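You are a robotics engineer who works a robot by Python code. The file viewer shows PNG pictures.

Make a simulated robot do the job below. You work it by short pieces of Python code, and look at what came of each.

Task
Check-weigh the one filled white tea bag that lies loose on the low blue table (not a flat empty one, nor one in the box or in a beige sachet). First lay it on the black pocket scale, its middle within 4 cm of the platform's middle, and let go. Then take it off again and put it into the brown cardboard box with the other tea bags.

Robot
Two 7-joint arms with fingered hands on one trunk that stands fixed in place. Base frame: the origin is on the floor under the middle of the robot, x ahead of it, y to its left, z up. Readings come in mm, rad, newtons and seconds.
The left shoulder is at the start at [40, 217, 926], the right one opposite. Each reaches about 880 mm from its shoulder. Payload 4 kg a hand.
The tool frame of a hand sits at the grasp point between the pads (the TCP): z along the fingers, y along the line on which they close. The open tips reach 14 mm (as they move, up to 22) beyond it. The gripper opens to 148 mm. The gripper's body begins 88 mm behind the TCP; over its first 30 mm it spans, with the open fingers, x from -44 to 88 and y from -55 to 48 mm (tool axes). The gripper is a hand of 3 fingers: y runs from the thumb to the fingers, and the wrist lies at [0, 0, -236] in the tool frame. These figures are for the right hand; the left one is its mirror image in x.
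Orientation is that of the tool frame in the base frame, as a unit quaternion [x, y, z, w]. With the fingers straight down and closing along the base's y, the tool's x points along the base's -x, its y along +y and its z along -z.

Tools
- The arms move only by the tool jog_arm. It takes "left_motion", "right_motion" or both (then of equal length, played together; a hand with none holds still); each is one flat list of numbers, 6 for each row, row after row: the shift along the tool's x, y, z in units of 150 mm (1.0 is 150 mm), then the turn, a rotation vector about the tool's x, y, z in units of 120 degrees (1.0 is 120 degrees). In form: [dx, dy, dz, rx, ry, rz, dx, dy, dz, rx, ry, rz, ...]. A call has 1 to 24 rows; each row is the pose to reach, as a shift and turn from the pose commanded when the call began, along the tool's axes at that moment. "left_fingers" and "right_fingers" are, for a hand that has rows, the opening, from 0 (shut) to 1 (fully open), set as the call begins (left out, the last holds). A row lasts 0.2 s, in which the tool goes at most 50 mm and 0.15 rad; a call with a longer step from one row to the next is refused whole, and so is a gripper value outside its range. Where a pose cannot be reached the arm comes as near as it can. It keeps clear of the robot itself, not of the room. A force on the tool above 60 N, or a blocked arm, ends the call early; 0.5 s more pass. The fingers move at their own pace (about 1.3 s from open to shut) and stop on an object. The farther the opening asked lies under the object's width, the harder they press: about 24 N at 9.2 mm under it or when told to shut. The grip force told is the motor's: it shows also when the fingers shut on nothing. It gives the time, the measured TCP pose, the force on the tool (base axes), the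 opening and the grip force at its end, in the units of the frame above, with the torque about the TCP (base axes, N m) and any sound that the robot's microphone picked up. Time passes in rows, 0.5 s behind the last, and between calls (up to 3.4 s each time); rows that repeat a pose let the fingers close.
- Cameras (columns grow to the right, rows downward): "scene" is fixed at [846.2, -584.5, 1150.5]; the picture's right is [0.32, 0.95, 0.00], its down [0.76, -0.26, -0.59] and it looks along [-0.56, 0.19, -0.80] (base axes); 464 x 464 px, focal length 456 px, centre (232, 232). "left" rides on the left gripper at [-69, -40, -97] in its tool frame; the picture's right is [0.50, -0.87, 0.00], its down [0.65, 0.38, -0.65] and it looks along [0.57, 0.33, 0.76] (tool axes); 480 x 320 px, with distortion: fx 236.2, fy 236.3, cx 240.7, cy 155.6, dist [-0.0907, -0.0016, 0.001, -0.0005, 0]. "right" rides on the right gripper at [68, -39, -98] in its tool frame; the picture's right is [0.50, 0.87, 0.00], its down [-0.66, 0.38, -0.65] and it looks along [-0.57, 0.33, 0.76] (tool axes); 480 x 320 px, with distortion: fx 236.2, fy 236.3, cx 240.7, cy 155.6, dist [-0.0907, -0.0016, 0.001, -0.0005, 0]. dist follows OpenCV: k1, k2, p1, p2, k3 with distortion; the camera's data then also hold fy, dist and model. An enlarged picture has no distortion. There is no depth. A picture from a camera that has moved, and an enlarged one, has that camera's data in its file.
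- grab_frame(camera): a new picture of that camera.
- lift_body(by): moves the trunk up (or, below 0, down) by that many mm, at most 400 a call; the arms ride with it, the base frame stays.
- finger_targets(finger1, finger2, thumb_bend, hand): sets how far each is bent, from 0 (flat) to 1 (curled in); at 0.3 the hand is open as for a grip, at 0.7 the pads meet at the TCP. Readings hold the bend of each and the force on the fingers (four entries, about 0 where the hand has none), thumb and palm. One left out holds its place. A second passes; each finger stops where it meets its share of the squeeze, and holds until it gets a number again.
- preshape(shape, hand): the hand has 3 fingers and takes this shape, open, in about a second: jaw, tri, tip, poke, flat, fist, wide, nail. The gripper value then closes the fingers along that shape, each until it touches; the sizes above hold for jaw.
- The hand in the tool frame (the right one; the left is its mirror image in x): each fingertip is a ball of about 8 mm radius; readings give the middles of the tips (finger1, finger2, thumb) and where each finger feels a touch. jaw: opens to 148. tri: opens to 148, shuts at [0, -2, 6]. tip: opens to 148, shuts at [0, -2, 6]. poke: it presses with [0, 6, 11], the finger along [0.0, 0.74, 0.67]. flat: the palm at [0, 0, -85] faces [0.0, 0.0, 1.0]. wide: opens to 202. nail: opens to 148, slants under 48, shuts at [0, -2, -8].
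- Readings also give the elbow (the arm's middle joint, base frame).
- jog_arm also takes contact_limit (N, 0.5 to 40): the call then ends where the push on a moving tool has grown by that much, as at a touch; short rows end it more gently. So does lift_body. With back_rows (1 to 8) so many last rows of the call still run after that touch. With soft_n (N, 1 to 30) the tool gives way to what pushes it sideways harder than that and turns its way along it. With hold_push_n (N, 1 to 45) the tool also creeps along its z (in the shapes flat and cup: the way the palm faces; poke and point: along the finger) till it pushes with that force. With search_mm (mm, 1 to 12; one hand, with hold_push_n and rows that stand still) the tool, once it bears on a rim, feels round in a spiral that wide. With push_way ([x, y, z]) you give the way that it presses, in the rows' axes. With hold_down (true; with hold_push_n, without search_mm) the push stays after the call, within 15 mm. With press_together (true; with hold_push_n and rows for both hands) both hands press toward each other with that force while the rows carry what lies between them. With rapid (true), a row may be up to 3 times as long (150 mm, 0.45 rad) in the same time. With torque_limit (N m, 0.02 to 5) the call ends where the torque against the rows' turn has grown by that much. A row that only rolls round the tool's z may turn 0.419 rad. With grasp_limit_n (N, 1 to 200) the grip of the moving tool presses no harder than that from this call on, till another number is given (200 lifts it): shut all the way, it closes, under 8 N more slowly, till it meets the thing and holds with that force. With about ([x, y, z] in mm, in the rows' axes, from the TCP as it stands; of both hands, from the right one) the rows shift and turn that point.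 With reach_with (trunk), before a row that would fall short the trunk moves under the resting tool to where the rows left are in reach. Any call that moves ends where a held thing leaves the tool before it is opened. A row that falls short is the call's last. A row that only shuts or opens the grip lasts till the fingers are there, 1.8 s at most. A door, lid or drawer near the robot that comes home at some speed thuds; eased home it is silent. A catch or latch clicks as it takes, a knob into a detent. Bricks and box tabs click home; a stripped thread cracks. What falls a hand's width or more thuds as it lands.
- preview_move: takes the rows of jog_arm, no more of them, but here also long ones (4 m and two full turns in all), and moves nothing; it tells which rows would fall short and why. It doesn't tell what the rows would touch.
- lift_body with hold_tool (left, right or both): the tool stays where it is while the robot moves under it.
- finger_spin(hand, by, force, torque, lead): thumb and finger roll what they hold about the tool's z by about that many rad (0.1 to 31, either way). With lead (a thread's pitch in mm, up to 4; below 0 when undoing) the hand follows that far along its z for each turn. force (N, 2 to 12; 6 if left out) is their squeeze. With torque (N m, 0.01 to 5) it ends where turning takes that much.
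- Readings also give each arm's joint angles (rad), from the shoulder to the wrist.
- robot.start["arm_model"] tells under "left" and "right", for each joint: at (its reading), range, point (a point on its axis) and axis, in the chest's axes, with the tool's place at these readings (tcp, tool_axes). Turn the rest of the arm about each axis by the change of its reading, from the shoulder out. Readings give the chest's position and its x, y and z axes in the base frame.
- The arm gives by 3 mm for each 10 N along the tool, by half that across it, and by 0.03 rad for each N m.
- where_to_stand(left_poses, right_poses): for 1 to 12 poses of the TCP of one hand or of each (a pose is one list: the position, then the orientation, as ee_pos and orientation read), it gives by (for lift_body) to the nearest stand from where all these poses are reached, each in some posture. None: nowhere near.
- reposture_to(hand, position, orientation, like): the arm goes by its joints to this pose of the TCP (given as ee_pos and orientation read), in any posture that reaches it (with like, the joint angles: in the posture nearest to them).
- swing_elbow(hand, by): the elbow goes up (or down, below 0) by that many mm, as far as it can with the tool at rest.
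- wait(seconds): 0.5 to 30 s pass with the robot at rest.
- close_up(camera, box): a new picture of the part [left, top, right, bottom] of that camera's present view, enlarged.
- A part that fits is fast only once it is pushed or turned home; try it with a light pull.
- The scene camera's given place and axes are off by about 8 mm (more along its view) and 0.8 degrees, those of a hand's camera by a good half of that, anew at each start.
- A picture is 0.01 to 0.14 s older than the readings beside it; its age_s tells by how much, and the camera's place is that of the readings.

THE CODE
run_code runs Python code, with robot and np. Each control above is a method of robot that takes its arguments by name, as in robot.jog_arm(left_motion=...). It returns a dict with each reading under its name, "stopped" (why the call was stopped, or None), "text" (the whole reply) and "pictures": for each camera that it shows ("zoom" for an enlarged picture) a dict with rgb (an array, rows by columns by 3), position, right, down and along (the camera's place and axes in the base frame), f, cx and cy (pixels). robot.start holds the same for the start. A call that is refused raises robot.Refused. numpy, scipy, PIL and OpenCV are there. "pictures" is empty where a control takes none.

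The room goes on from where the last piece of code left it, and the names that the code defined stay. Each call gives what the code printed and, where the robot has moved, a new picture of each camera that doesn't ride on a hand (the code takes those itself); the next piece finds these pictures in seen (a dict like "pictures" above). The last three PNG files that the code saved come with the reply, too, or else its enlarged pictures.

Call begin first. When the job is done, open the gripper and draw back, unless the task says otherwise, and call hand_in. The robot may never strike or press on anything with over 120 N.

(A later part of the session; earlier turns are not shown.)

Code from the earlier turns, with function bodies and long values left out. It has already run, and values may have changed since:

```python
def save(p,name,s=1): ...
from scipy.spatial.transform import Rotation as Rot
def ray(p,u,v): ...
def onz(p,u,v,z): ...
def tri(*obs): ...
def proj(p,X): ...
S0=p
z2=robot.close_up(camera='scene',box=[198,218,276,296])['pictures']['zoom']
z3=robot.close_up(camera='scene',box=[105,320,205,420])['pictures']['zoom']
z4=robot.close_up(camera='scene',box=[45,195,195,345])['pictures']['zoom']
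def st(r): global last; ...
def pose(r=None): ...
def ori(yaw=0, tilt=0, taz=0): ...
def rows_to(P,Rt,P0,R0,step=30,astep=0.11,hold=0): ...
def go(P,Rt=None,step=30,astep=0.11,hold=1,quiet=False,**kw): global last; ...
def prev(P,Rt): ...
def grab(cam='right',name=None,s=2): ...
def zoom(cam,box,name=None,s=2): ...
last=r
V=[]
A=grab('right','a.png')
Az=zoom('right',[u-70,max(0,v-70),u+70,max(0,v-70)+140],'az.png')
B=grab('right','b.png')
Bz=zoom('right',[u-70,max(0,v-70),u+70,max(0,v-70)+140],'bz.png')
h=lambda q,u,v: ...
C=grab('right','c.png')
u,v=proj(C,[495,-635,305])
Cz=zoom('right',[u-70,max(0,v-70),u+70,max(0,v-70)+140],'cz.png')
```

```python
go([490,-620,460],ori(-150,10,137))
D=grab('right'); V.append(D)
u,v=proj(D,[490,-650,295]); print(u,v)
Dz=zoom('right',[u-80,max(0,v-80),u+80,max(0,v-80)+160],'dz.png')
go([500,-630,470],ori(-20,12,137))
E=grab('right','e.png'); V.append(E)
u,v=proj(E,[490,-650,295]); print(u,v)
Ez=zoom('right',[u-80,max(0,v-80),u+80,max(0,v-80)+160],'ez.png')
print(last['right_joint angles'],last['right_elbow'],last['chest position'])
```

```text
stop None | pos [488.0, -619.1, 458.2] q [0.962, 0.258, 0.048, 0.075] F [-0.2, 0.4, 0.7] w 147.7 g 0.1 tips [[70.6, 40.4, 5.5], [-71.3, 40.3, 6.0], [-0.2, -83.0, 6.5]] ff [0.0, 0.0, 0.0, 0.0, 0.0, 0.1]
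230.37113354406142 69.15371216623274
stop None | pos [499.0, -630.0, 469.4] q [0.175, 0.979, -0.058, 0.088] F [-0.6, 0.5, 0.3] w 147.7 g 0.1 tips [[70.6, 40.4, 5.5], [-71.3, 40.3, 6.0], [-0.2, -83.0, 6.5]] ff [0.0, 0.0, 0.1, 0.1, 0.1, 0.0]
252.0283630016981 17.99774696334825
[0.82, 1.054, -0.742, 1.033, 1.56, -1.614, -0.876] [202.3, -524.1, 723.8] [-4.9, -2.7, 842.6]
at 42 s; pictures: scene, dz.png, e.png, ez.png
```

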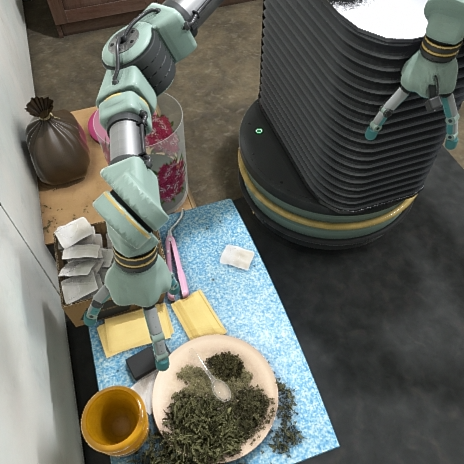

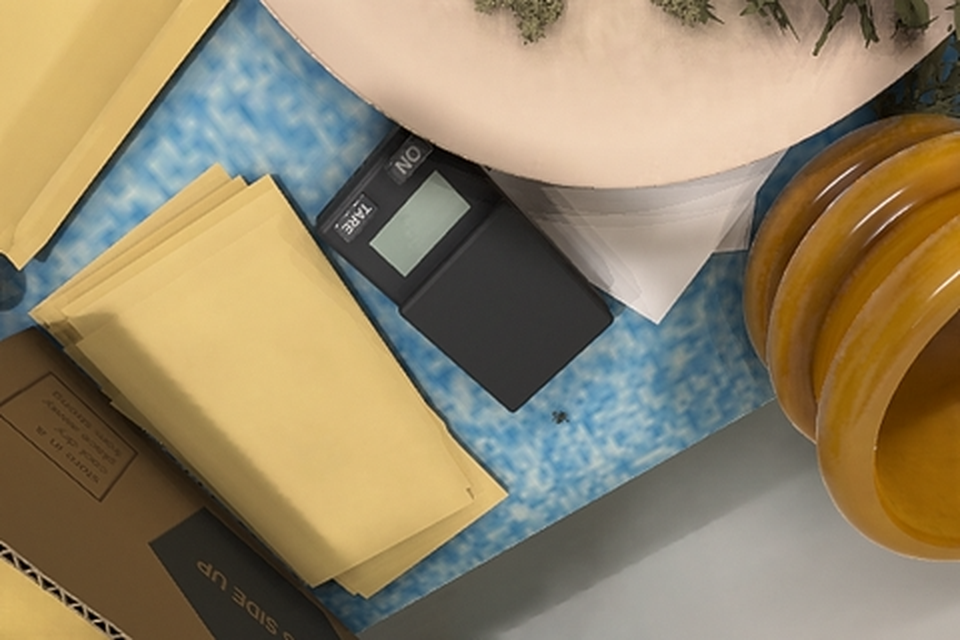

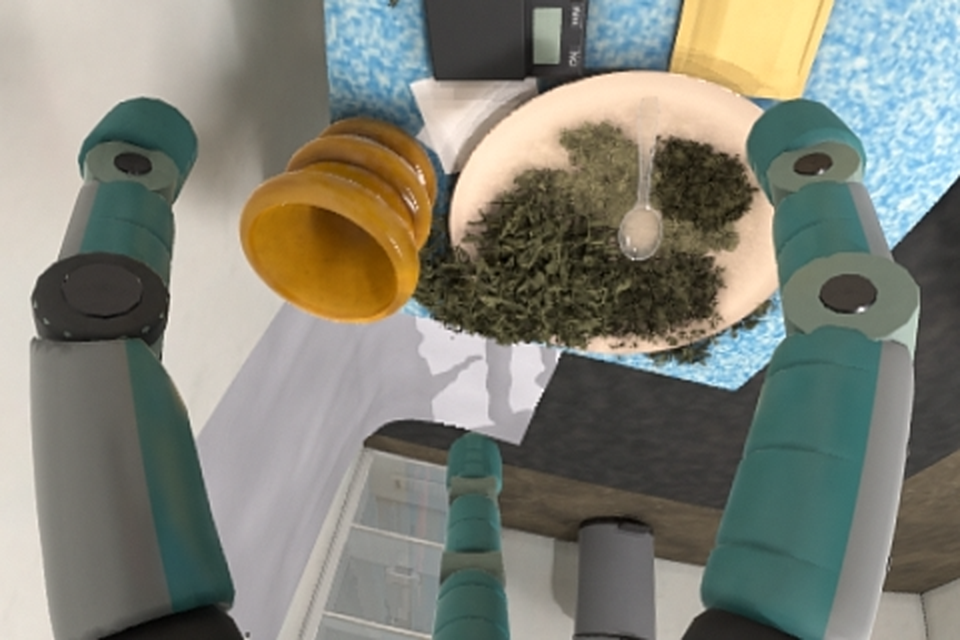

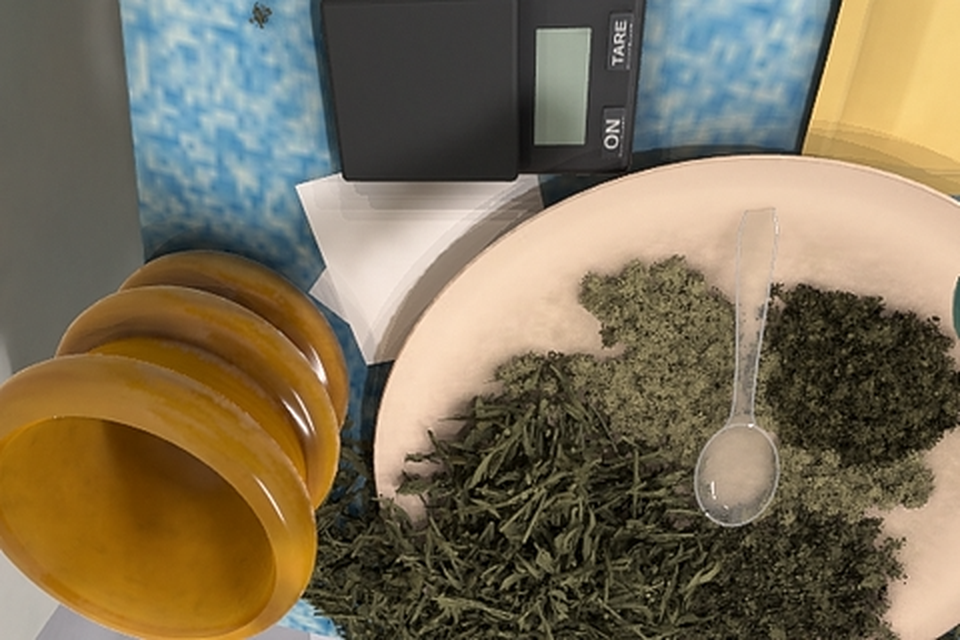

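```python
from scipy.optimize import least_squares
PICS={'Az':(Az,'h'),'Bz':(Bz,'h'),'Cz':(Cz,'h'),'Dz':(Dz,'h'),'Ez':(Ez,'h'),'z2':(z2,'s'),'z3':(z3,'s'),'z4':(z4,'s'),'B':(B,'h')}
OBS={'c0':{'Az':(338,112),'Bz':(328,389),'z2':(345,320)},
'c1':{'Az':(598,285),'Bz':(461,120),'z2':(671,404)},
'c2':{'Az':(480,460),'Bz':(659,251),'z2':(591,622)},
'c3':{'Az':(239,322),'Bz':(503,480),'z2':(259,527)},
'cr1':{'Az':(549,425),'Bz':(625,162),'z2':(668,570)},
'cr2':{'Az':(171,478),'Bz':(650,554),'z2':(180,734)},
'cr3':{'Bz':(38,396),'z2':(263,44)},
'd1':{'z3':(445,270),'Cz':(426,263),'Dz':(405,277),'Ez':(537,29)},
'd2':{'z3':(501,241),'Cz':(446,218),'Dz':(369,243),'Ez':(591,28)},
'd3':{'z3':(558,346),'Cz':(541,262),'Dz':(436,170),'Ez':(585,144)},
'd4':{'z3':(500,378),'Cz':(520,307),'Dz':(471,207),'Ez':(535,145)},
'cr4':{'z3':(119,470),'Cz':(333,447),'Dz':(560,417),'Ez':(260,15)},
'pA':{'z3':(191,370),'Cz':(333,416),'Dz':(513,412)},
'pB':{'z3':(408,249),'Cz':(392,272),'Dz':(400,313)},
'pC':{'z3':(496,418),'Cz':(537,339),'Dz':(505,203),'Ez':(517,180)},
'pD':{'z3':(278,545),'Cz':(466,468),'Dz':(613,320),'Ez':(343,180)},
'bx1':{'z4':(668,87),'B':(299,466)},
'bx2':{'z4':(768,514),'B':(607,456)},
'sach':{'z3':(17,354),'Cz':(222,432),'Dz':(509,494)},
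'sach2':{'z3':(613,163),'Cz':(469,78),'Dz':(270,174)},
'pap':{'Cz':(464,493),'Dz':(658,323),'Ez':(296,185)},
}
def corr(q,c):
    M=np.c_[q['right'],q['down'],q['along']]
    U,_,Vt=np.linalg.svd(M); M=U@Vt
    M2=M@Rot.from_rotvec(c[3:]).as_matrix()
    o=dict(q); o['position']=np.array(q['position'])+M@c[:3]; o['right'],o['down'],o['along']=M2.T
    return o
def bundle():
    global CH,CS,PT
    names=list(OBS)
    X0=np.array([tri(*[h(PICS[k][0],*uv) for k,uv in OBS[n].items()])[0] for n in names])
    def res(x):
        ch,cs=x[:6],x[6:12]; X=x[12:].reshape(-1,3); out=[]
        PP={k:corr(q,ch if t=='h' else cs) for k,(q,t) in PICS.items()}
        for n,Xi in zip(names,X):
            for k,uv in OBS[n].items():
                q=PP[k]; e=(proj(q,Xi)-np.array(uv)/2)/q['f']*np.linalg.norm(Xi-q['position'])
                out+=list(e/0.6)
        out+=list(ch[:3]/3)+list(ch[3:]/0.006)+list(cs[:3]/7)+list(cs[3:]/0.01)
        return np.array(out)
    s=least_squares(res,np.r_[np.zeros(12),X0.ravel()],loss='soft_l1',x_scale=np.r_[[1]*3,[.003]*3,[1]*3,[.003]*3,np.ones(X0.size)])
    CH,CS=s.x[:6],s.x[6:12]; PT=dict(zip(names,s.x[12:].reshape(-1,3)))
    print('hand',CH.round(4),'scene',CS.round(4),'rms mm',np.sqrt(np.mean(s.fun[:-12]**2))*0.6)
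    for n in names: print(n,PT[n].round(1))
bundle()
print(Az['f'],Az['cx'],Az['cy'],Az['along'],A['along'],Az.keys())
```

```text
hand [ 8.4463e+00  2.1363e+00 -7.4000e-02  1.3000e-03 -2.4800e-02 -4.0000e-04] scene [-4.9683e+00  1.8175e+00  1.6030e-01 -9.5000e-03 -8.7000e-03  4.5000e-03] rms mm 0.49562782784640347
c0 [ 282.3 -417.6  287.4]
c1 [ 322.2 -366.4  289.5]
c2 [ 361.1 -397.   287.8]
c3 [ 320.6 -447.9  286.3]
cr1 [ 354.6 -379.2  286.4]
cr2 [ 357.3 -475.5  285.1]
cr3 [ 211.4 -411.7  284.1]
d1 [ 474.6 -634.3  297.4]
d2 [ 472.  -621.3  297.1]
d3 [ 498.1 -615.7  296.8]
d4 [ 501.  -628.7  297.4]
cr4 [ 488.6 -709.1  284.2]
pA [ 479.1 -688.5  299.8]
pB [ 468.6 -640.2  300.9]
pC [ 509.8 -631.6  300.3]
pD [ 520.3 -679.7  299.4]
bx1 [ 191.8 -557.8  369.7]
bx2 [ 373.  -567.4  369.6]
sach [ 458.2 -724.   286.9]
sach2 [ 459.6 -594.2  289.6]
pap [ 532.5 -698.9  282.8]
505.3 225.1 353.2 [ 0.6477 -0.0805 -0.7576] [ 0.6477 -0.0805 -0.7576] dict_keys(['position', 'right', 'down', 'along', 'f', 'cx', 'cy', 'age_s', 'rgb'])
at 42 s; pictures: none, as the robot has not moved
```

```python
hc=lambda q:corr(q,CH); sc=lambda q:corr(q,CS)
rim=[(hc(Cz),[(700,0),(645,80),(600,170),(578,240),(569,320),(578,400),(600,465),(640,530),(700,578)]),
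(hc(Dz),[(262,0),(320,62),(400,125),(480,165),(560,185),(620,188),(700,179),(780,152),(860,110),(940,45)]),
(hc(Ez),[(375,430),(385,370),(420,310),(480,250),(545,207),(620,175),(700,158),(790,155),(880,170),(958,200)]),
(sc(z3),[(928,145),(800,180),(700,240),(610,317),(540,405),(490,495),(455,600),(439,720),(445,850)])]
def fitc(rim,x0):
    f=lambda x:[np.linalg.norm(onz(q,u/2,v/2,x[2])[:2]-x[:2])-x[3] for q,l in rim for u,v in l]
    s=least_squares(f,x0); return s.x.round(1),np.std(s.fun)
print('plate',fitc(rim,[600,-560,310,110]))
cup=[(hc(C),[(423,355),(440,385),(495,402),(550,388),(572,355),(550,320),(497,304),(445,320)]),
(hc(E),[(239,225),(260,280),(310,315),(360,323),(405,300),(420,255),(390,205),(320,171),(265,180)]),
(sc(S0),[(162,850),(185,790),(232,772),(278,795),(296,840),(275,885),(225,903),(180,888)])]
print('cup',fitc(cup,[600,-720,380,45]))
print('box far',[onz(sc(z4),u/2,v/2,370).round(0) for u,v in [(53,240),(668,87),(768,514),(106,692)]])
go([470,-590,470],ori(-37,12,137),quiet=True)
for az in (105,115,125,135,150):
  for t in (16,18,20,22,25,28,32):
    s=prev([498,-672,310],ori(az-90,t,az))
    if s.startswith('every'): print(az,t,'ok'); break
```

```text
plate (array([ 599.6, -547. ,  307.6,  114.6]), np.float64(1.0336561262620083))
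cup (array([ 600.1, -717.4,  374.5,   54.9]), np.float64(3.642951702550572))
box far [array([ 188., -772.,  370.]), array([ 192., -558.,  370.]), array([ 374., -567.,  370.]), array([ 368., -774.,  370.])]
105 28 ok
115 22 ok
125 20 ok
135 20 ok
150 22 ok
at 43 s; pictures: scene
```

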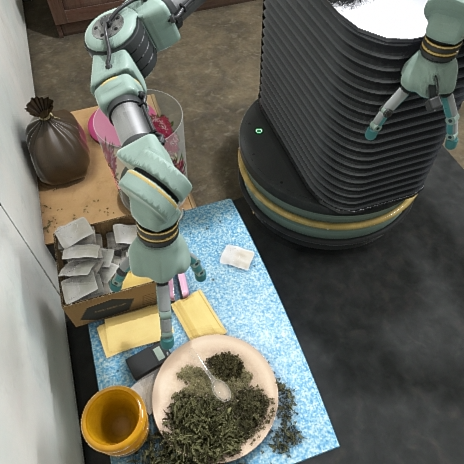

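```python
go([380,-450,470],ori(-37),quiet=True)
for b in (0.0,0.15,0.45,0.6,0.7,0.8,0.9,1.0):
    r=robot.finger_targets(thumb_bend=b,hand='right'); last=r
    print(b,r['right_bend'],r['right_fingertips'],r['right_finger forces'],r['right_width'])
r=robot.finger_targets(finger1=0.53,finger2=0.53,hand='right'); st(r)
grab('right','a.png')
u,v=proj(S0,[380,-450,510])
zoom('scene',[u-60,v-60,u+60,v+60],'s.png')
```

```text
0.0 [0.3, 0.3, 0.0] [[70.6, 40.4, 5.5], [-71.3, 40.3, 6.0], [-0.8, -111.9, -15.2]] [0.1, 0.0, 0.1, 0.1, 0.1, 0.1] 155.3
0.15 [0.3, 0.3, 0.15] [[70.6, 40.4, 5.5], [-71.3, 40.3, 6.0], [0.0, -99.4, -3.2]] [0.0, 0.0, 0.1, 0.0, 0.0, 0.1] 142.3
0.45 [0.3, 0.3, 0.33] [[70.6, 40.4, 5.5], [-71.3, 40.3, 6.0], [0.0, -71.6, 7.0]] [0.0, 0.0, 0.0, 0.0, 0.0, 0.1] 118.1
0.6 [0.3, 0.3, 0.6] [[70.6, 40.4, 5.5], [-71.3, 40.3, 6.0], [-0.3, -24.9, 4.7]] [0.0, 0.0, 0.0, 0.1, 0.0, 0.0] 82.3
0.7 [0.3, 0.3, 0.7] [[70.6, 40.4, 5.5], [-71.3, 40.3, 6.0], [-0.4, -8.3, 6.6]] [0.0, 0.0, 0.0, 0.0, 0.1, 0.0] 71.8
0.8 [0.3, 0.3, 0.8] [[70.6, 40.4, 5.5], [-71.3, 40.3, 6.0], [-0.9, 8.8, -5.2]] [0.0, 0.0, 0.0, 0.1, 0.0, 0.1] 64.2
0.9 [0.3, 0.3, 0.94] [[70.6, 40.4, 5.5], [-71.3, 40.3, 6.0], [0.6, 21.4, -21.6]] [0.1, 0.0, 0.0, 0.1, 0.0, 0.0] 64.2
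1.0 [0.3, 0.3, 1.0] [[70.6, 40.4, 5.5], [-71.3, 40.3, 6.0], [0.3, 26.6, -42.9]] [0.0, 0.0, 0.0, 0.0, 0.1, 0.0] 72.5
stop None | pos [381.1, -452.0, 471.3] q [0.317, 0.948, -0.001, -0.001] F [-0.5, -0.2, -0.4] w 48.4 g 0.0 tips [[37.2, 21.8, 8.4], [-37.1, 22.4, 8.0], [0.3, 26.6, -42.9]] ff [0.0, 0.0, 0.1, 0.0, 0.1, 0.0]
at 56 s; pictures: scene, a.png, s.png
```

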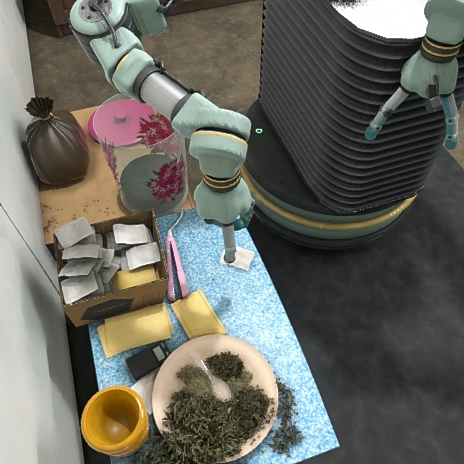

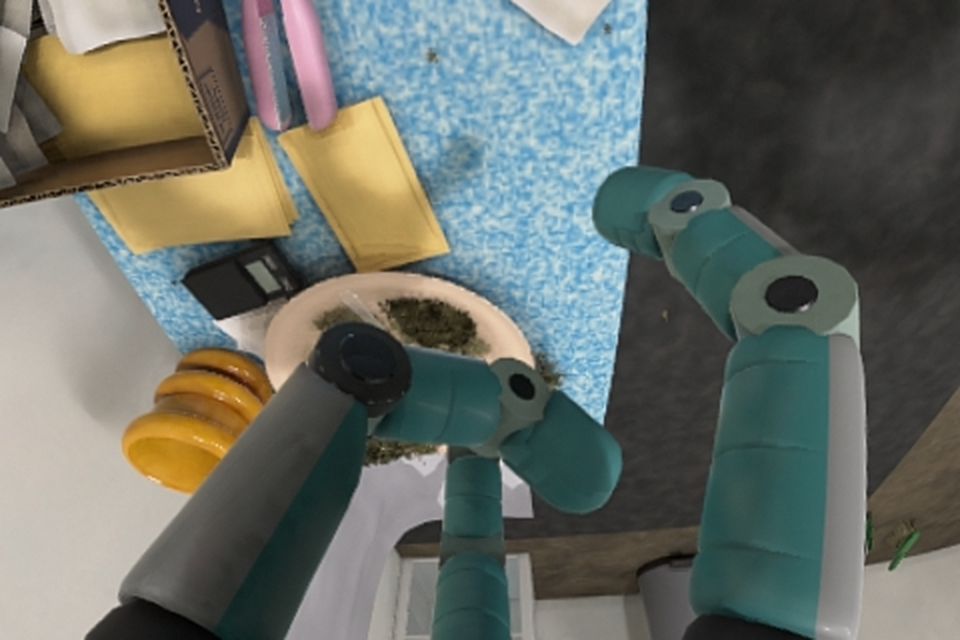

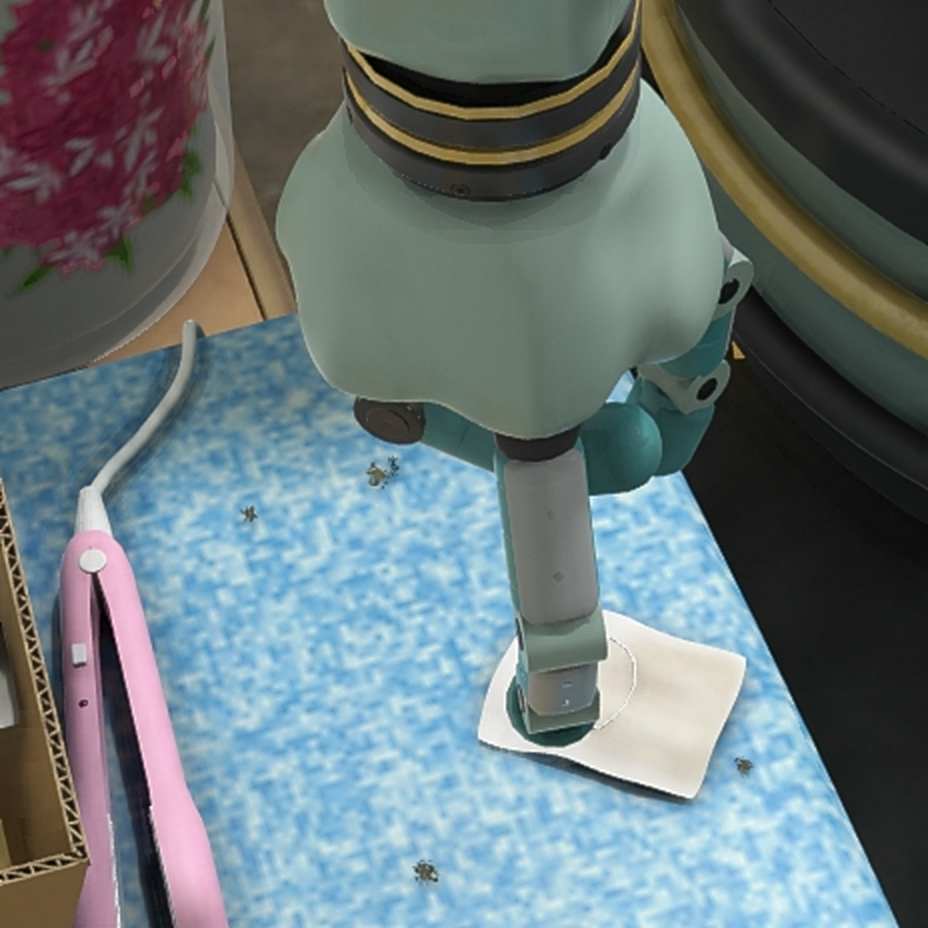

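```python
r=robot.finger_targets(finger1=0.3,finger2=0.3,thumb_bend=0.3,hand='right'); last=r
r=robot.jog_arm(right_motion=[0]*12,right_fingers=1.0); st(r)
FD={'f1':np.array([.866,.5,0]),'f2':np.array([-.866,.5,0]),'th':np.array([0,-1.,0])}
FAZ={'f1':150.,'f2':30.,'th':-90.}   # base azimuth of each finger at yaw 0
def pinch_pose(mid,az,t,idle,rr=38.,z=6.):
    # idle finger and wrist lean point to azimuth az; mid = wanted middle between the two tips
    yaw=(az-FAZ[idle]+180)%360-180
    Rt=ori(yaw,t,az)
    m=-FD[idle]*rr/2+np.array([0,0,z])
    return np.array(mid,float)-Rt.apply(m),Rt
for idle in ('f2','th','f1'):
  for az in (102,110,118):
    for t in (10,12,14,16,18,20,22,25,28):
        P,Rt=pinch_pose([493,-662,305],az,t,idle)
        s=prev(P,Rt)
        if s.startswith('every'): print(idle,az,t,'ok',P.round(0)); break
    else: print(idle,az,s[:250])
```

```text
stop None | pos [381.1, -452.0, 471.3] q [0.317, 0.948, -0.001, -0.001] F [0.3, -0.8, 0.5] w 147.5 g 0.0 tips [[70.7, 40.8, 6.3], [-71.4, 41.2, 5.4], [-0.1, -82.1, 5.6]] ff [0.0, 0.0, 0.0, 0.0, 0.0, 0.0]
f2 102 14 ok [ 489. -643.  306.]
f2 110 14 ok [ 486. -643.  306.]
f2 118 18 ok [ 484. -644.  305.]
th 102 14 ok [ 489. -643.  306.]
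th 110 12 ok [ 486. -643.  307.]
th 118 12 ok [ 484. -644.  307.]
f1 102 16 ok [ 489. -643.  306.]
f1 110 14 ok [ 486. -643.  306.]
f1 118 12 ok [ 484. -644.  307.]
at 58 s; pictures: scene
```

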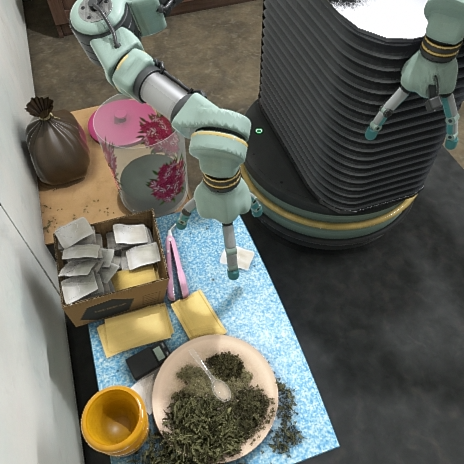

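```python
def tips(r=None):
    P,Rr=pose(r); return P+Rr.apply(np.array((r or last)['right_fingertips']))
def fing(**kw):
    global last
    last=robot.finger_targets(hand='right',**kw); return last
TILT=19
fing(finger2=1.0); fing(finger2=1.0); fing(finger1=0.5,thumb_bend=0.5); st(fing(finger1=0.5,thumb_bend=0.5))
BAG=np.array([321.5,-407.2,285.])
P,Rt=pinch_pose(BAG+[0,0,100],52,TILT,'f2')
print(prev(P,Rt))
go(P,Rt,grasp_limit_n=5)
P,Rt=pinch_pose(BAG+[0,0,40],52,TILT,'f2')
go(P,Rt,step=15,hold=2)
print(tips().round(1),last['right_joint angles'])
F=grab('right','a.png')
for n in ('c0','c1','c2','c3'): print(n,2*proj(hc(F),PT[n]).round(1))
for t in tips(): print(2*proj(hc(F),t).round(1),2*proj(F,t).round(1))
Sz=zoom('scene',[190,200,290,300],'s.png')
```

```text
stop None | pos [381.1, -452.0, 471.3] q [0.317, 0.948, -0.001, -0.001] F [-0.3, -0.3, 0.4] w 54.2 g 0.1 tips [[39.2, 22.9, 6.2], [18.2, -9.7, -45.8], [0.2, -33.8, -1.8]] ff [0.1, 0.1, 0.1, 0.1, 0.0, 0.0]
every row is in reach
right fingertips at the last pose, as now bent (base frame): [[288.0, -385.0, 385.0], [330.0, -394.0, 434.0], [347.0, -421.0, 391.0]]
stop None | pos [331.8, -391.9, 382.1] q [-0.187, 0.968, -0.108, -0.125] F [-0.6, -0.2, -0.1] w 54.7 g 0.1 tips [[39.2, 22.9, 6.2], [18.2, -9.7, -45.8], [0.2, -33.8, -1.8]] ff [0.0, 0.0, 0.1, 0.0, 0.0, 0.0]
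stop None | pos [333.5, -390.1, 325.6] q [-0.191, 0.967, -0.109, -0.125] F [-0.5, 0.2, -0.5] w 54.7 g 0.1 tips [[39.2, 22.9, 6.2], [18.2, -9.7, -45.8], [0.2, -33.8, -1.8]] ff [0.0, 0.0, 0.0, 0.1, 0.0, 0.0]
[[ 288.1 -384.4  327.1]
 [ 330.2 -393.2  375.6]
 [ 347.1 -420.2  332.9]] [0.541, 0.915, -1.087, 1.724, 1.539, -1.986, -0.553]
c0 [543.6  84.4]
c1 [536.8 287. ]
c2 [395.4 284.4]
c3 [385.4  85. ]
[619.8 201.8] [641.2 210.6]
[448.  362.8] [487.6 375.4]
[339.6 238.6] [361.4 246. ]
at 67 s; pictures: scene, a.png, s.png
```

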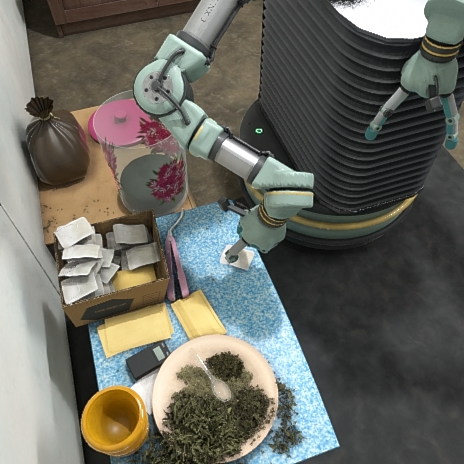

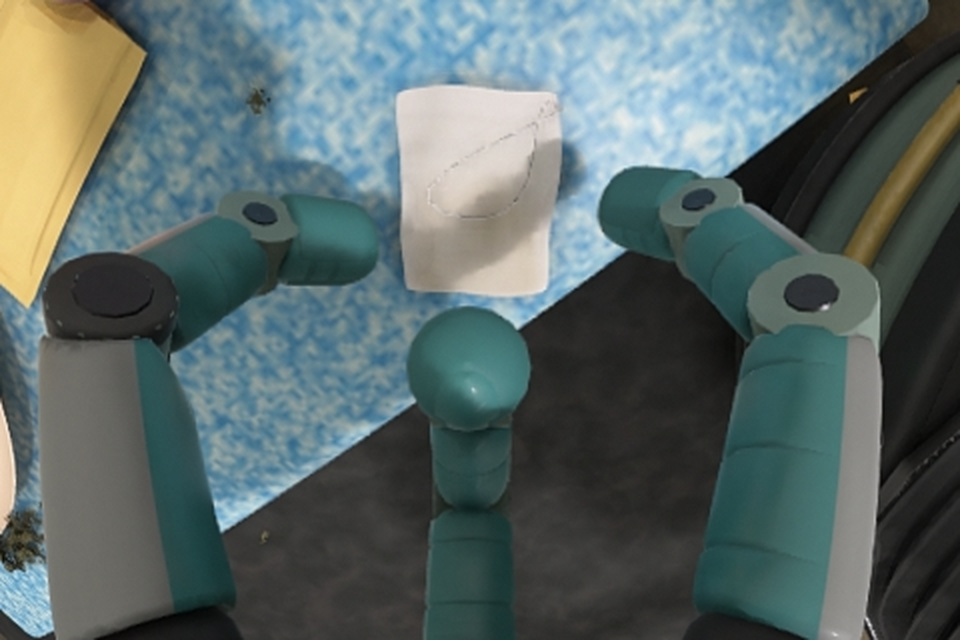

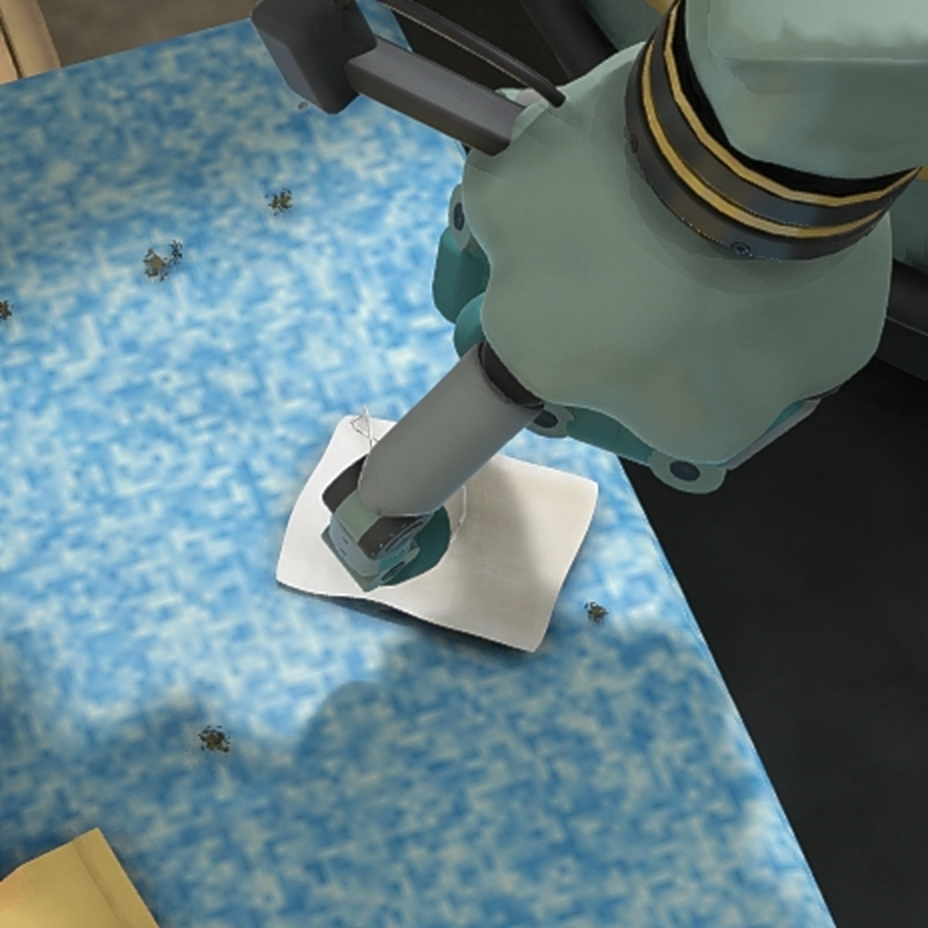

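```python
print(last['right_bend'])
PICS['F']=(F,'h')
for n,uv in {'c0':(560,92),'c1':(547,294),'c2':(406,290),'c3':(397,90),'cr2':(258,100)}.items(): OBS[n]['F']=uv
FIX=[(F,tips()[0],(637,208)),(F,tips()[1],(468,367)),(F,tips()[2],(342,242))]
def bundle():
    global CH,CS,PT,PP
    names=list(OBS); keys=[k for k in PICS if PICS[k][1]=='h']
    X0=np.array([tri(*[h(PICS[k][0],*uv) for k,uv in OBS[n].items()])[0] for n in names]); nk=len(keys)
    def cams(x):
        pv=x[12:12+6*nk].reshape(-1,6)
        return {k:(corr(corr(q,x[:6]),pv[keys.index(k)]) if t=='h' else corr(q,x[6:12])) for k,(q,t) in PICS.items()},pv
    def res(x):
        ch,cs=x[:6],x[6:12]; X=x[12+6*nk:].reshape(-1,3); out=[]
        PP,pv=cams(x)
        for n,Xi in zip(names,X):
            for k,uv in OBS[n].items():
                q=PP[k]; e=(proj(q,Xi)-(np.array(uv)-.5)/2)/q['f']*np.linalg.norm(Xi-q['position'])
                out+=list(e/0.5)
        for q,Xi,uv in FIX:
            q=corr(q,ch); out+=list((proj(q,Xi)-(np.array(uv)-.5)/2)/q['f']*np.linalg.norm(Xi-q['position'])/1.0)
        out+=list((pv/np.array([.8]*3+[.004]*3)).ravel())
        out+=list(ch[:3]/3)+list(ch[3:]/0.006)+list(cs[:3]/7)+list(cs[3:]/0.01)
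        return np.array(out)
    sc6=[1]*3+[.003]*3
    s=least_squares(res,np.r_[np.zeros(12+6*nk),X0.ravel()],x_scale=np.r_[sc6*(2+nk),np.ones(X0.size)])
    CH,CS=s.x[:6],s.x[6:12]; PT=dict(zip(names,s.x[12+6*nk:].reshape(-1,3))); PP=cams(s.x)[0]
    np.set_printoptions(suppress=True)
    print('hand',CH.round(4),'scene',CS.round(4),'rms',np.sqrt(np.mean(s.fun**2)))
    for n in names: print(n,PT[n].round(1))
bundle()
for b in (0.4,0.47,0.47):
    fing(finger1=b,thumb_bend=b); print(b,last['right_bend'],last['right_fingertips'])
```

```text
[0.5, 1.0, 0.42]
hand [ 2.9378  0.6094  0.9978  0.0001 -0.0024 -0.0014] scene [-9.1673  0.6718  2.8185 -0.0117 -0.0044  0.003 ] rms 0.4596460474654675
c0 [ 281.8 -417.3  285.4]
c1 [ 321.5 -365.9  286.8]
c2 [ 360.7 -396.4  285.2]
c3 [ 320.6 -447.7  284.2]
cr1 [ 354.1 -378.5  283.7]
cr2 [ 357.4 -474.8  283.1]
cr3 [ 212.5 -411.6  283.6]
d1 [ 474.6 -634.1  297. ]
d2 [ 471.9 -621.3  296.5]
d3 [ 497.8 -615.4  296.1]
d4 [ 500.8 -628.3  296.8]
cr4 [ 489.2 -708.1  284.5]
pA [ 479.2 -688.2  299.2]
pB [ 468.4 -640.3  300.1]
pC [ 509.5 -631.2  299.7]
pD [ 520.5 -679.   299. ]
bx1 [ 192.2 -557.6  367.6]
bx2 [ 373.1 -567.3  368.3]
sach [ 459.  -723.3  287. ]
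sach2 [ 459.1 -594.7  288.2]
pap [ 532.5 -697.   283.5]
0.4 [0.41, 1.0, 0.38] [[52.5, 30.7, 6.2], [18.2, -9.7, -45.8], [0.1, -50.8, -0.7]]
0.47 [0.47, 1.0, 0.39] [[45.1, 26.9, 6.0], [18.2, -9.7, -45.8], [0.7, -41.7, -0.4]]
0.47 [0.47, 1.0, 0.4] [[45.1, 26.9, 6.0], [18.2, -9.7, -45.8], [0.2, -42.7, -0.1]]
at 71 s; pictures: scene
```

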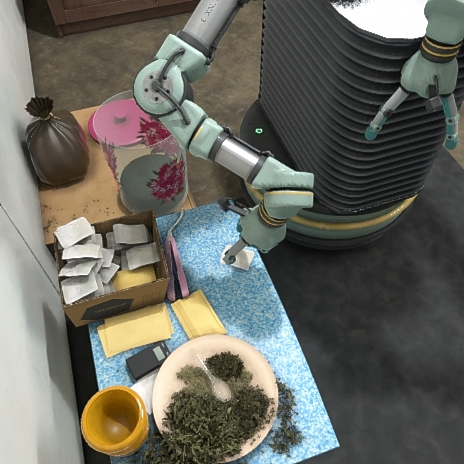

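```python
for b in (0.3,0.3,0.4,0.45,0.5,0.55,0.6,0.5,0.45):
    fing(thumb_bend=b); print(b,last['right_bend'],last['right_fingertips'][2],last['right_finger forces'])
print(last['text'])
```

```text
0.3 [0.47, 1.0, 0.34] [0.4, -56.4, 3.1] [0.0, 0.0, 0.0, 0.0, 0.0, 0.1]
0.3 [0.47, 1.0, 0.3] [-0.1, -73.5, 6.5] [0.0, 0.1, 0.0, 0.0, 0.0, 0.0]
0.4 [0.47, 1.0, 0.23] [-0.2, -79.7, 4.3] [0.1, 0.1, 0.0, 0.1, 0.0, 0.0]
0.45 [0.47, 1.0, 0.31] [0.3, -71.8, 5.5] [0.1, 0.0, 0.0, 0.0, 0.0, 0.0]
0.5 [0.47, 1.0, 0.3] [0.2, -68.2, 8.2] [0.0, 0.0, 0.0, 0.0, 0.0, 0.0]
0.55 [0.47, 1.0, 0.31] [0.1, -57.2, 10.3] [0.1, 0.0, 0.0, 0.1, 0.0, 0.0]
0.6 [0.47, 1.0, 0.32] [-0.3, -43.2, 10.8] [0.1, 0.1, 0.0, 0.0, 0.1, 0.1]
0.5 [0.47, 1.0, 0.32] [0.0, -54.5, 8.0] [0.0, 0.1, 0.0, 0.0, 0.0, 0.0]
0.45 [0.47, 1.0, 0.31] [-0.1, -65.1, 4.7] [0.0, 0.0, 0.0, 0.0, 0.1, 0.0]
time_s: 82.3
left_ee_pos: [308.0, -49.8, 558.7]
left_orientation: [0.0, 1.0, 0.002, 0.001]
left_ft_force: [-0.2, 1.0, 1.0]
left_mean force: [-0.09, 0.16, -0.15]
left_moment: [0.0, 0.02, -0.02]
left_width: 148.1
left_grasp_force: 0.1
left_shape: jaw
left_bend: [0.3, 0.3, 0.3]
left_finger forces: [0.0, 0.1, 0.1, 0.1, 0.0, 0.0]
left_fingertips: [[-70.7, 41.5, 6.4], [71.4, 40.7, 6.0], [0.1, -82.0, 5.5]]
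left_joint angles: [1.639, 0.051, -1.812, 2.082, 1.988, -1.585, -2.213]
left_elbow: [405.4, 203.7, 858.1]
right_ee_pos: [333.4, -389.8, 325.4]
right_orientation: [-0.191, 0.967, -0.109, -0.125]
right_ft_force: [-0.5, -0.3, 0.1]
right_mean force: [0.0, 0.03, -0.02]
right_moment: [-0.03, 0.02, -0.01]
right_width: 86.4
right_grasp_force: 0.1
right_shape: fingers
right_bend: [0.47, 1.0, 0.31]
right_finger forces: [0.0, 0.0, 0.0, 0.0, 0.1, 0.0]
right_fingertips: [[45.1, 26.9, 6.0], [18.2, -9.7, -45.8], [-0.1, -65.1, 4.7]]
right_joint angles: [0.541, 0.915, -1.087, 1.724, 1.538, -1.984, -0.553]
right_elbow: [176.3, -486.7, 638.4]
trunk travel left (down, up): [-10.0, 496.0]
chest position: [-5.1, -2.3, 842.6]
chest axes: [[1.0, 0.0, 0.0077], [0.0, 1.0, 0.0012], [-0.0077, -0.0012, 1.0]]
at 82 s; pictures: scene
```

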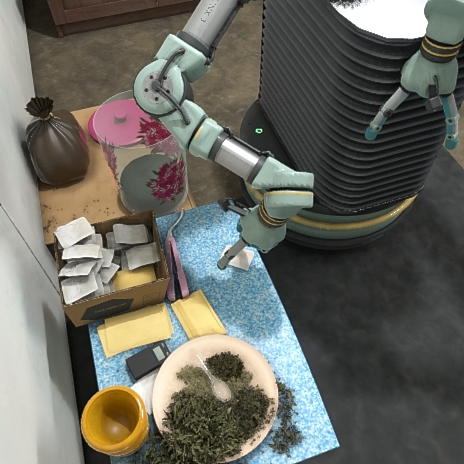

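```python
P0,R0_=pose(); go(P0+[0,0,75],R0_,quiet=True)
st(robot.preshape(shape='jaw',hand='right'))
st(robot.jog_arm(right_motion=[0]*18,right_fingers=1.0))
P,Rt=pinch_pose(BAG+[0,0,110],232,TILT,'th')
print(prev(P,Rt)); go(P,Rt)
fing(thumb_bend=1.0); fing(thumb_bend=1.0)
for b in (0.48,0.48,0.52,0.55,0.58,0.62,0.52,0.48,0.48):
    fing(finger1=b,finger2=b); print(b,last['right_bend'],last['right_fingertips'],last['right_finger forces'])
print(last['right_joint angles'])
```

```text
stop None | pos [335.5, -390.7, 399.5] q [-0.191, 0.967, -0.109, -0.125] F [-0.3, -0.2, 0.6] w 144.3 g 0.0 tips [[71.2, 40.9, 6.9], [-70.3, 40.4, 5.8], [0.0, -82.0, 5.8]] ff [0.1, 0.1, 0.0, 0.0, 0.1, 0.1]
stop None | pos [335.5, -390.6, 399.5] q [-0.191, 0.967, -0.109, -0.125] F [0.2, -0.4, -0.6] w 146.2 g 0.0 tips [[71.2, 40.9, 6.9], [-71.1, 40.8, 6.3], [0.2, -82.2, 5.9]] ff [0.0, 0.0, 0.0, 0.0, 0.1, 0.0]
every row is in reach
right fingertips at the last pose, as now bent (base frame): [[278.0, -347.0, 403.0], [390.0, -434.0, 404.0], [262.0, -482.0, 364.0]]
stop None | pos [310.0, -422.4, 398.2] q [0.32, 0.933, 0.157, 0.057] F [0.0, 0.0, 0.3] w 146.2 g 0.1 tips [[71.2, 40.9, 6.9], [-71.1, 40.8, 6.3], [0.2, -82.2, 5.9]] ff [0.0, 0.1, 0.1, 0.0, 0.0, 0.0]
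0.48 [0.33, 0.33, 0.68] [[65.2, 38.6, 8.4], [-65.9, 38.3, 8.1], [-0.8, 4.1, -9.0]] [0.1, 0.0, 0.0, 0.0, 0.0, 0.0]
0.48 [0.35, 0.38, 0.95] [[62.2, 36.6, 8.8], [-59.0, 33.1, 9.5], [0.0, 21.1, -22.8]] [0.1, 0.1, 0.0, 0.0, 0.1, 0.1]
0.52 [0.43, 0.44, 1.0] [[50.3, 29.2, 10.1], [-47.6, 26.7, 9.4], [-0.5, 25.9, -32.0]] [0.1, 0.0, 0.1, 0.1, 0.0, 0.0]
0.55 [0.49, 0.49, 0.99] [[39.0, 23.4, 9.9], [-39.4, 22.7, 10.1], [0.8, 27.9, -38.1]] [0.1, 0.0, 0.1, 0.0, 0.0, 0.0]
0.58 [0.54, 0.53, 1.0] [[32.4, 18.8, 7.7], [-32.9, 20.0, 9.0], [-0.7, 29.2, -38.8]] [0.0, 0.0, 0.0, 0.0, 0.0, 0.1]
0.62 [0.61, 0.62, 1.0] [[21.3, 12.3, 6.1], [-19.8, 12.0, 6.1], [-0.7, 29.2, -38.8]] [0.0, 0.0, 0.0, 0.0, 0.0, 0.1]
0.52 [0.58, 0.57, 1.0] [[27.1, 15.9, 5.9], [-28.0, 16.2, 5.5], [-0.7, 29.2, -38.8]] [0.1, 0.0, 0.1, 0.0, 0.0, 0.0]
0.48 [0.49, 0.49, 1.0] [[39.8, 22.7, 5.7], [-40.2, 23.0, 5.8], [-0.4, 29.2, -37.1]] [0.1, 0.0, 0.0, 0.1, 0.1, 0.1]
0.48 [0.48, 0.48, 1.0] [[41.9, 24.3, 4.7], [-41.6, 23.3, 6.1], [-0.2, 29.0, -39.0]] [0.1, 0.0, 0.1, 0.0, 0.0, 0.0]
[0.099, 1.478, -0.824, 1.958, 1.531, -0.763, -0.274]
at 104 s; pictures: scene
```

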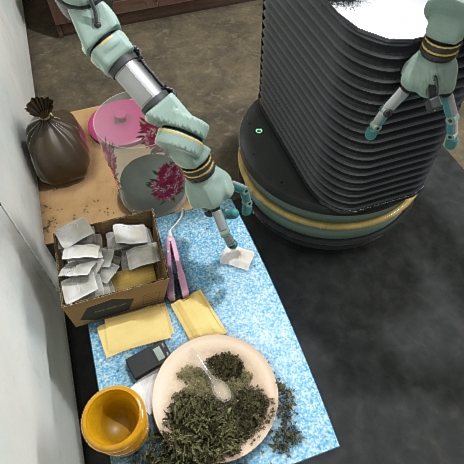

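```python
Sc=sc(S0)
for z in (440,480,520,560): print(z,[onz(Sc,u,v,z).round(0) for u,v in [(93,125),(183,113),(138,89),(140,150)]])
print('bottom',[onz(Sc,u,v,282).round(0) for u,v in [(119,185),(186,180),(154,218)]])
P0,R0_=pose(); print('elbow',last['right_elbow'],'wrist',P0+R0_.apply([0,0,-236]))
P,Rt=pinch_pose([321.2,-406.8,335],232,TILT,'th')
go(P,Rt,step=15,hold=2,grasp_limit_n=8)
fing(finger1=0.49,finger2=0.49,thumb_bend=1.0); st(last)
P0,R0_=pose(); print('elbow',last['right_elbow'],'wrist',P0+R0_.apply([0,0,-236]))
print(tips().round(1))
G=grab('right','a.png')
for n in ('c0','c1','c2','c3'): print(n,2*proj(hc(G),PT[n]).round(1))
Sz=zoom('scene',[70,50,290,270],'s.png')
```

```text
440 [array([ -36., -635.,  440.]), array([  -8., -427.,  440.]), array([-132., -509.,  440.]), array([  80., -550.,  440.])]
480 [array([  13., -633.,  480.]), array([  40., -437.,  480.]), array([ -77., -513.,  480.]), array([ 123., -552.,  480.])]
520 [array([  63., -630.,  520.]), array([  88., -446.,  520.]), array([ -22., -518.,  520.]), array([ 166., -555.,  520.])]
560 [array([ 113., -628.,  560.]), array([ 136., -455.,  560.]), array([  33., -523.,  560.]), array([ 209., -557.,  560.])]
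bottom [array([  16., -617.,  282.]), array([  56., -452.,  282.]), array([ 149., -557.,  282.])]
elbow [65.1, -578.0, 789.5] wrist [ 261.39444498 -483.17895664  620.86984198]
stop None | pos [306.2, -423.3, 332.7] q [0.321, 0.932, 0.158, 0.052] F [-0.1, 0.6, 0.6] w 46.5 g 0.0 tips [[41.9, 24.3, 4.7], [-41.6, 23.3, 6.1], [-0.2, 29.0, -39.0]] ff [0.0, 0.0, 0.0, 0.0, 0.0, 0.0]
stop None | pos [305.8, -423.4, 332.1] q [0.322, 0.932, 0.157, 0.052] F [-0.8, -1.1, -0.2] w 45.0 g 0.1 tips [[39.3, 22.8, 6.2], [-40.8, 23.3, 6.2], [-0.2, 29.0, -39.0]] ff [0.0, 0.1, 0.0, 0.0, 0.1, 0.0]
elbow [69.4, -567.1, 735.1] wrist [ 259.04765496 -484.58250087  555.18500582]
[[ 289.4 -380.6  333.8]
 [ 352.8 -429.6  333.7]
 [ 315.2 -412.1  378.4]]
c0 [436.8 116.2]
c1 [593.4 183.4]
c2 [519.  275.4]
c3 [373.  238.8]
at 107 s; pictures: scene, a.png, s.png
```

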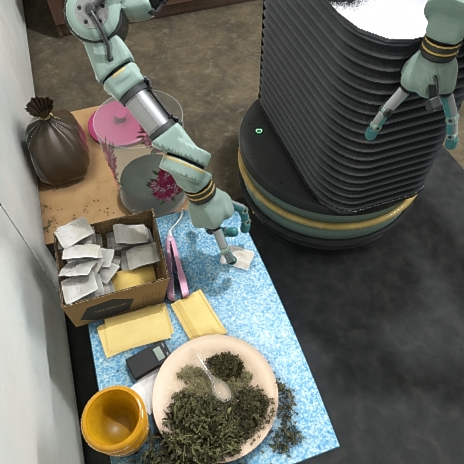

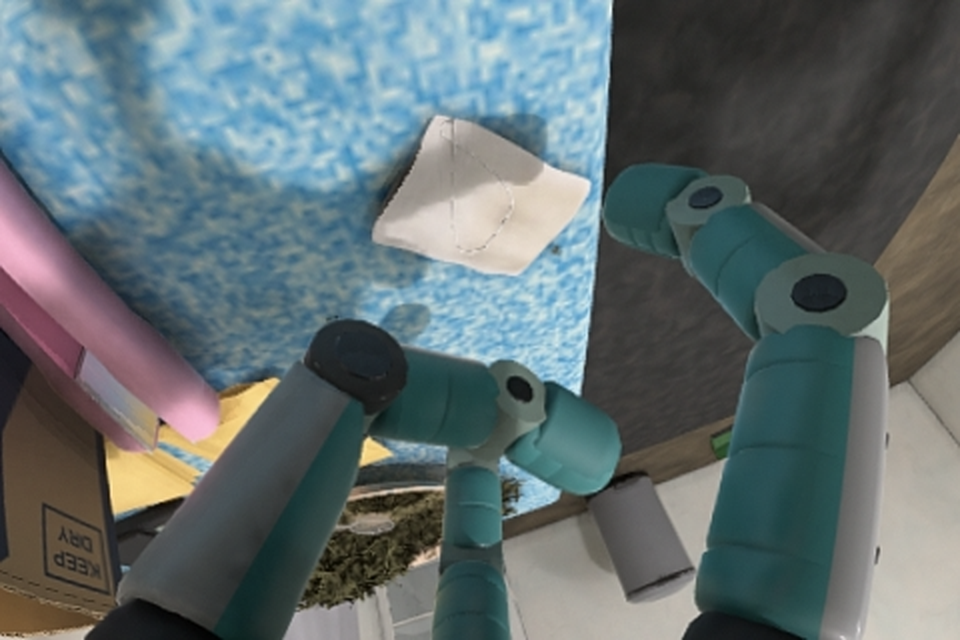

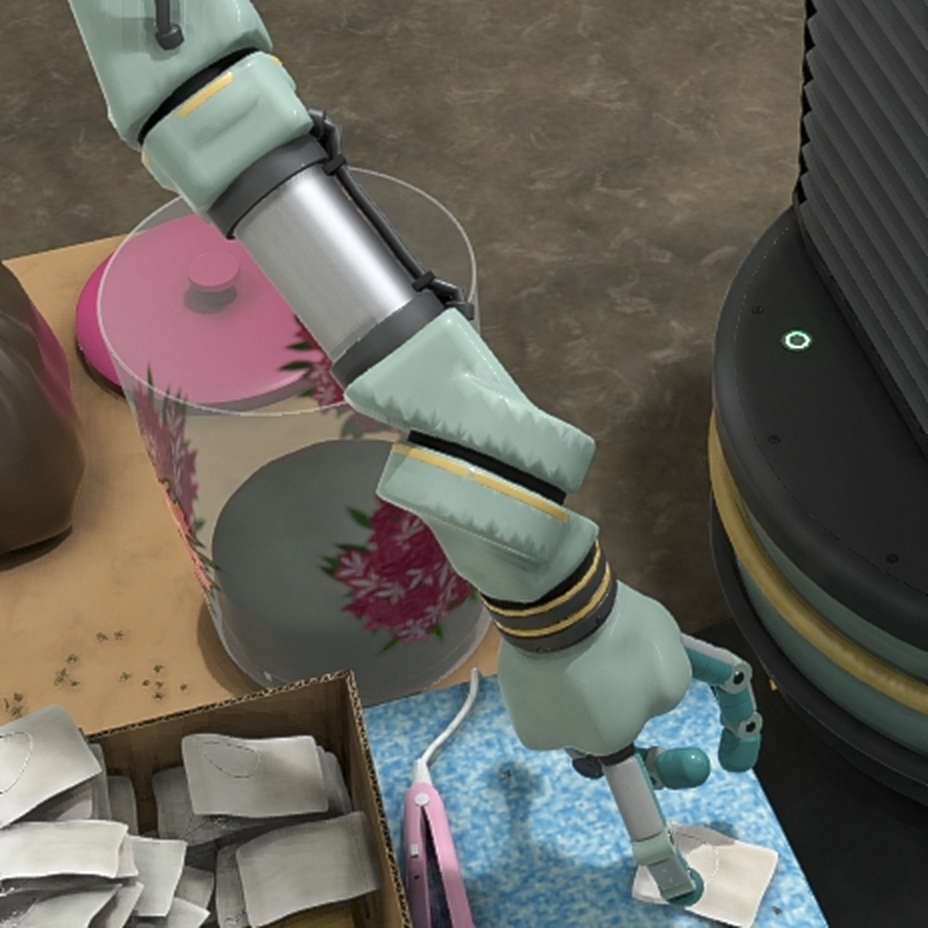

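```python
st(robot.swing_elbow(hand='right',by=20)); print(last['right_elbow'])
P,Rt=pinch_pose([321.2,-406.8,303],232,TILT,'th')
go(P,Rt,step=10,hold=2)
print(tips().round(1))
P,Rt=pinch_pose([321.2,-406.8,286],232,TILT,'th')
r=go(P,Rt,step=1.5,hold=0,contact_limit=1.5)
print(tips().round(1)); print(r['text'][:300])
G=grab('right','a.png')
Sz=zoom('scene',[190,200,290,300],'s.png')
```

```text
stop None | pos [306.0, -423.3, 332.1] q [0.322, 0.932, 0.158, 0.052] F [-0.7, -0.7, 0.3] w 45.3 g 0.1 tips [[39.3, 22.8, 6.2], [-40.8, 23.3, 6.2], [-0.2, 29.0, -39.0]] ff [0.0, 0.1, 0.0, 0.0, 0.0, 0.0]
[86.3, -567.8, 748.3]
stop None | pos [310.7, -423.2, 302.6] q [0.322, 0.933, 0.154, 0.051] F [0.4, -1.0, 0.0] w 45.1 g 0.0 tips [[39.3, 22.8, 6.2], [-40.8, 23.3, 6.2], [0.5, 28.3, -38.2]] ff [0.0, 0.1, 0.0, 0.0, 0.0, 0.0]
[[ 294.3 -380.4  304.2]
 [ 357.7 -429.4  304. ]
 [ 319.4 -411.5  347.8]]
stop stopped in row 12 (right hand): the force on the tool changed by as much as was asked; the commanded pose now lies on the row's line, as far along as the tool got | pos [309.8, -422.3, 289.0] q [0.322, 0.932, 0.156, 0.056] F [0.2, -0.1, 2.5] w 46.3 g 1.3 tips [[39.3, 22.8, 6.2], [-40.0, 24.0, 5.6], [-0.2, 28.4, -39.1]] ff [3.0, 0.0, 0.0, 0.1, 0.0, 0.0]
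[[ 293.5 -379.5  290.4]
 [ 356.4 -427.7  291.7]
 [ 318.5 -411.3  335.2]]
time_s: 113.0
left_ee_pos: [307.9, -49.8, 558.7]
left_orientation: [0.0, 1.0, 0.002, 0.001]
left_ft_force: [0.8, -0.9, -0.3]
left_moment: [-0.02, 0.01, -0.02]
left_width: 148.1
left_grasp_force: 0.1
left_shape: jaw
left_bend: [0.3, 0.3, 0.3]
left_finger forces: [0.0, 0.0, 0.0, 0.0, 0.1, 0.0]
left_fi
at 113 s; pictures: scene, a.png, s.png
```

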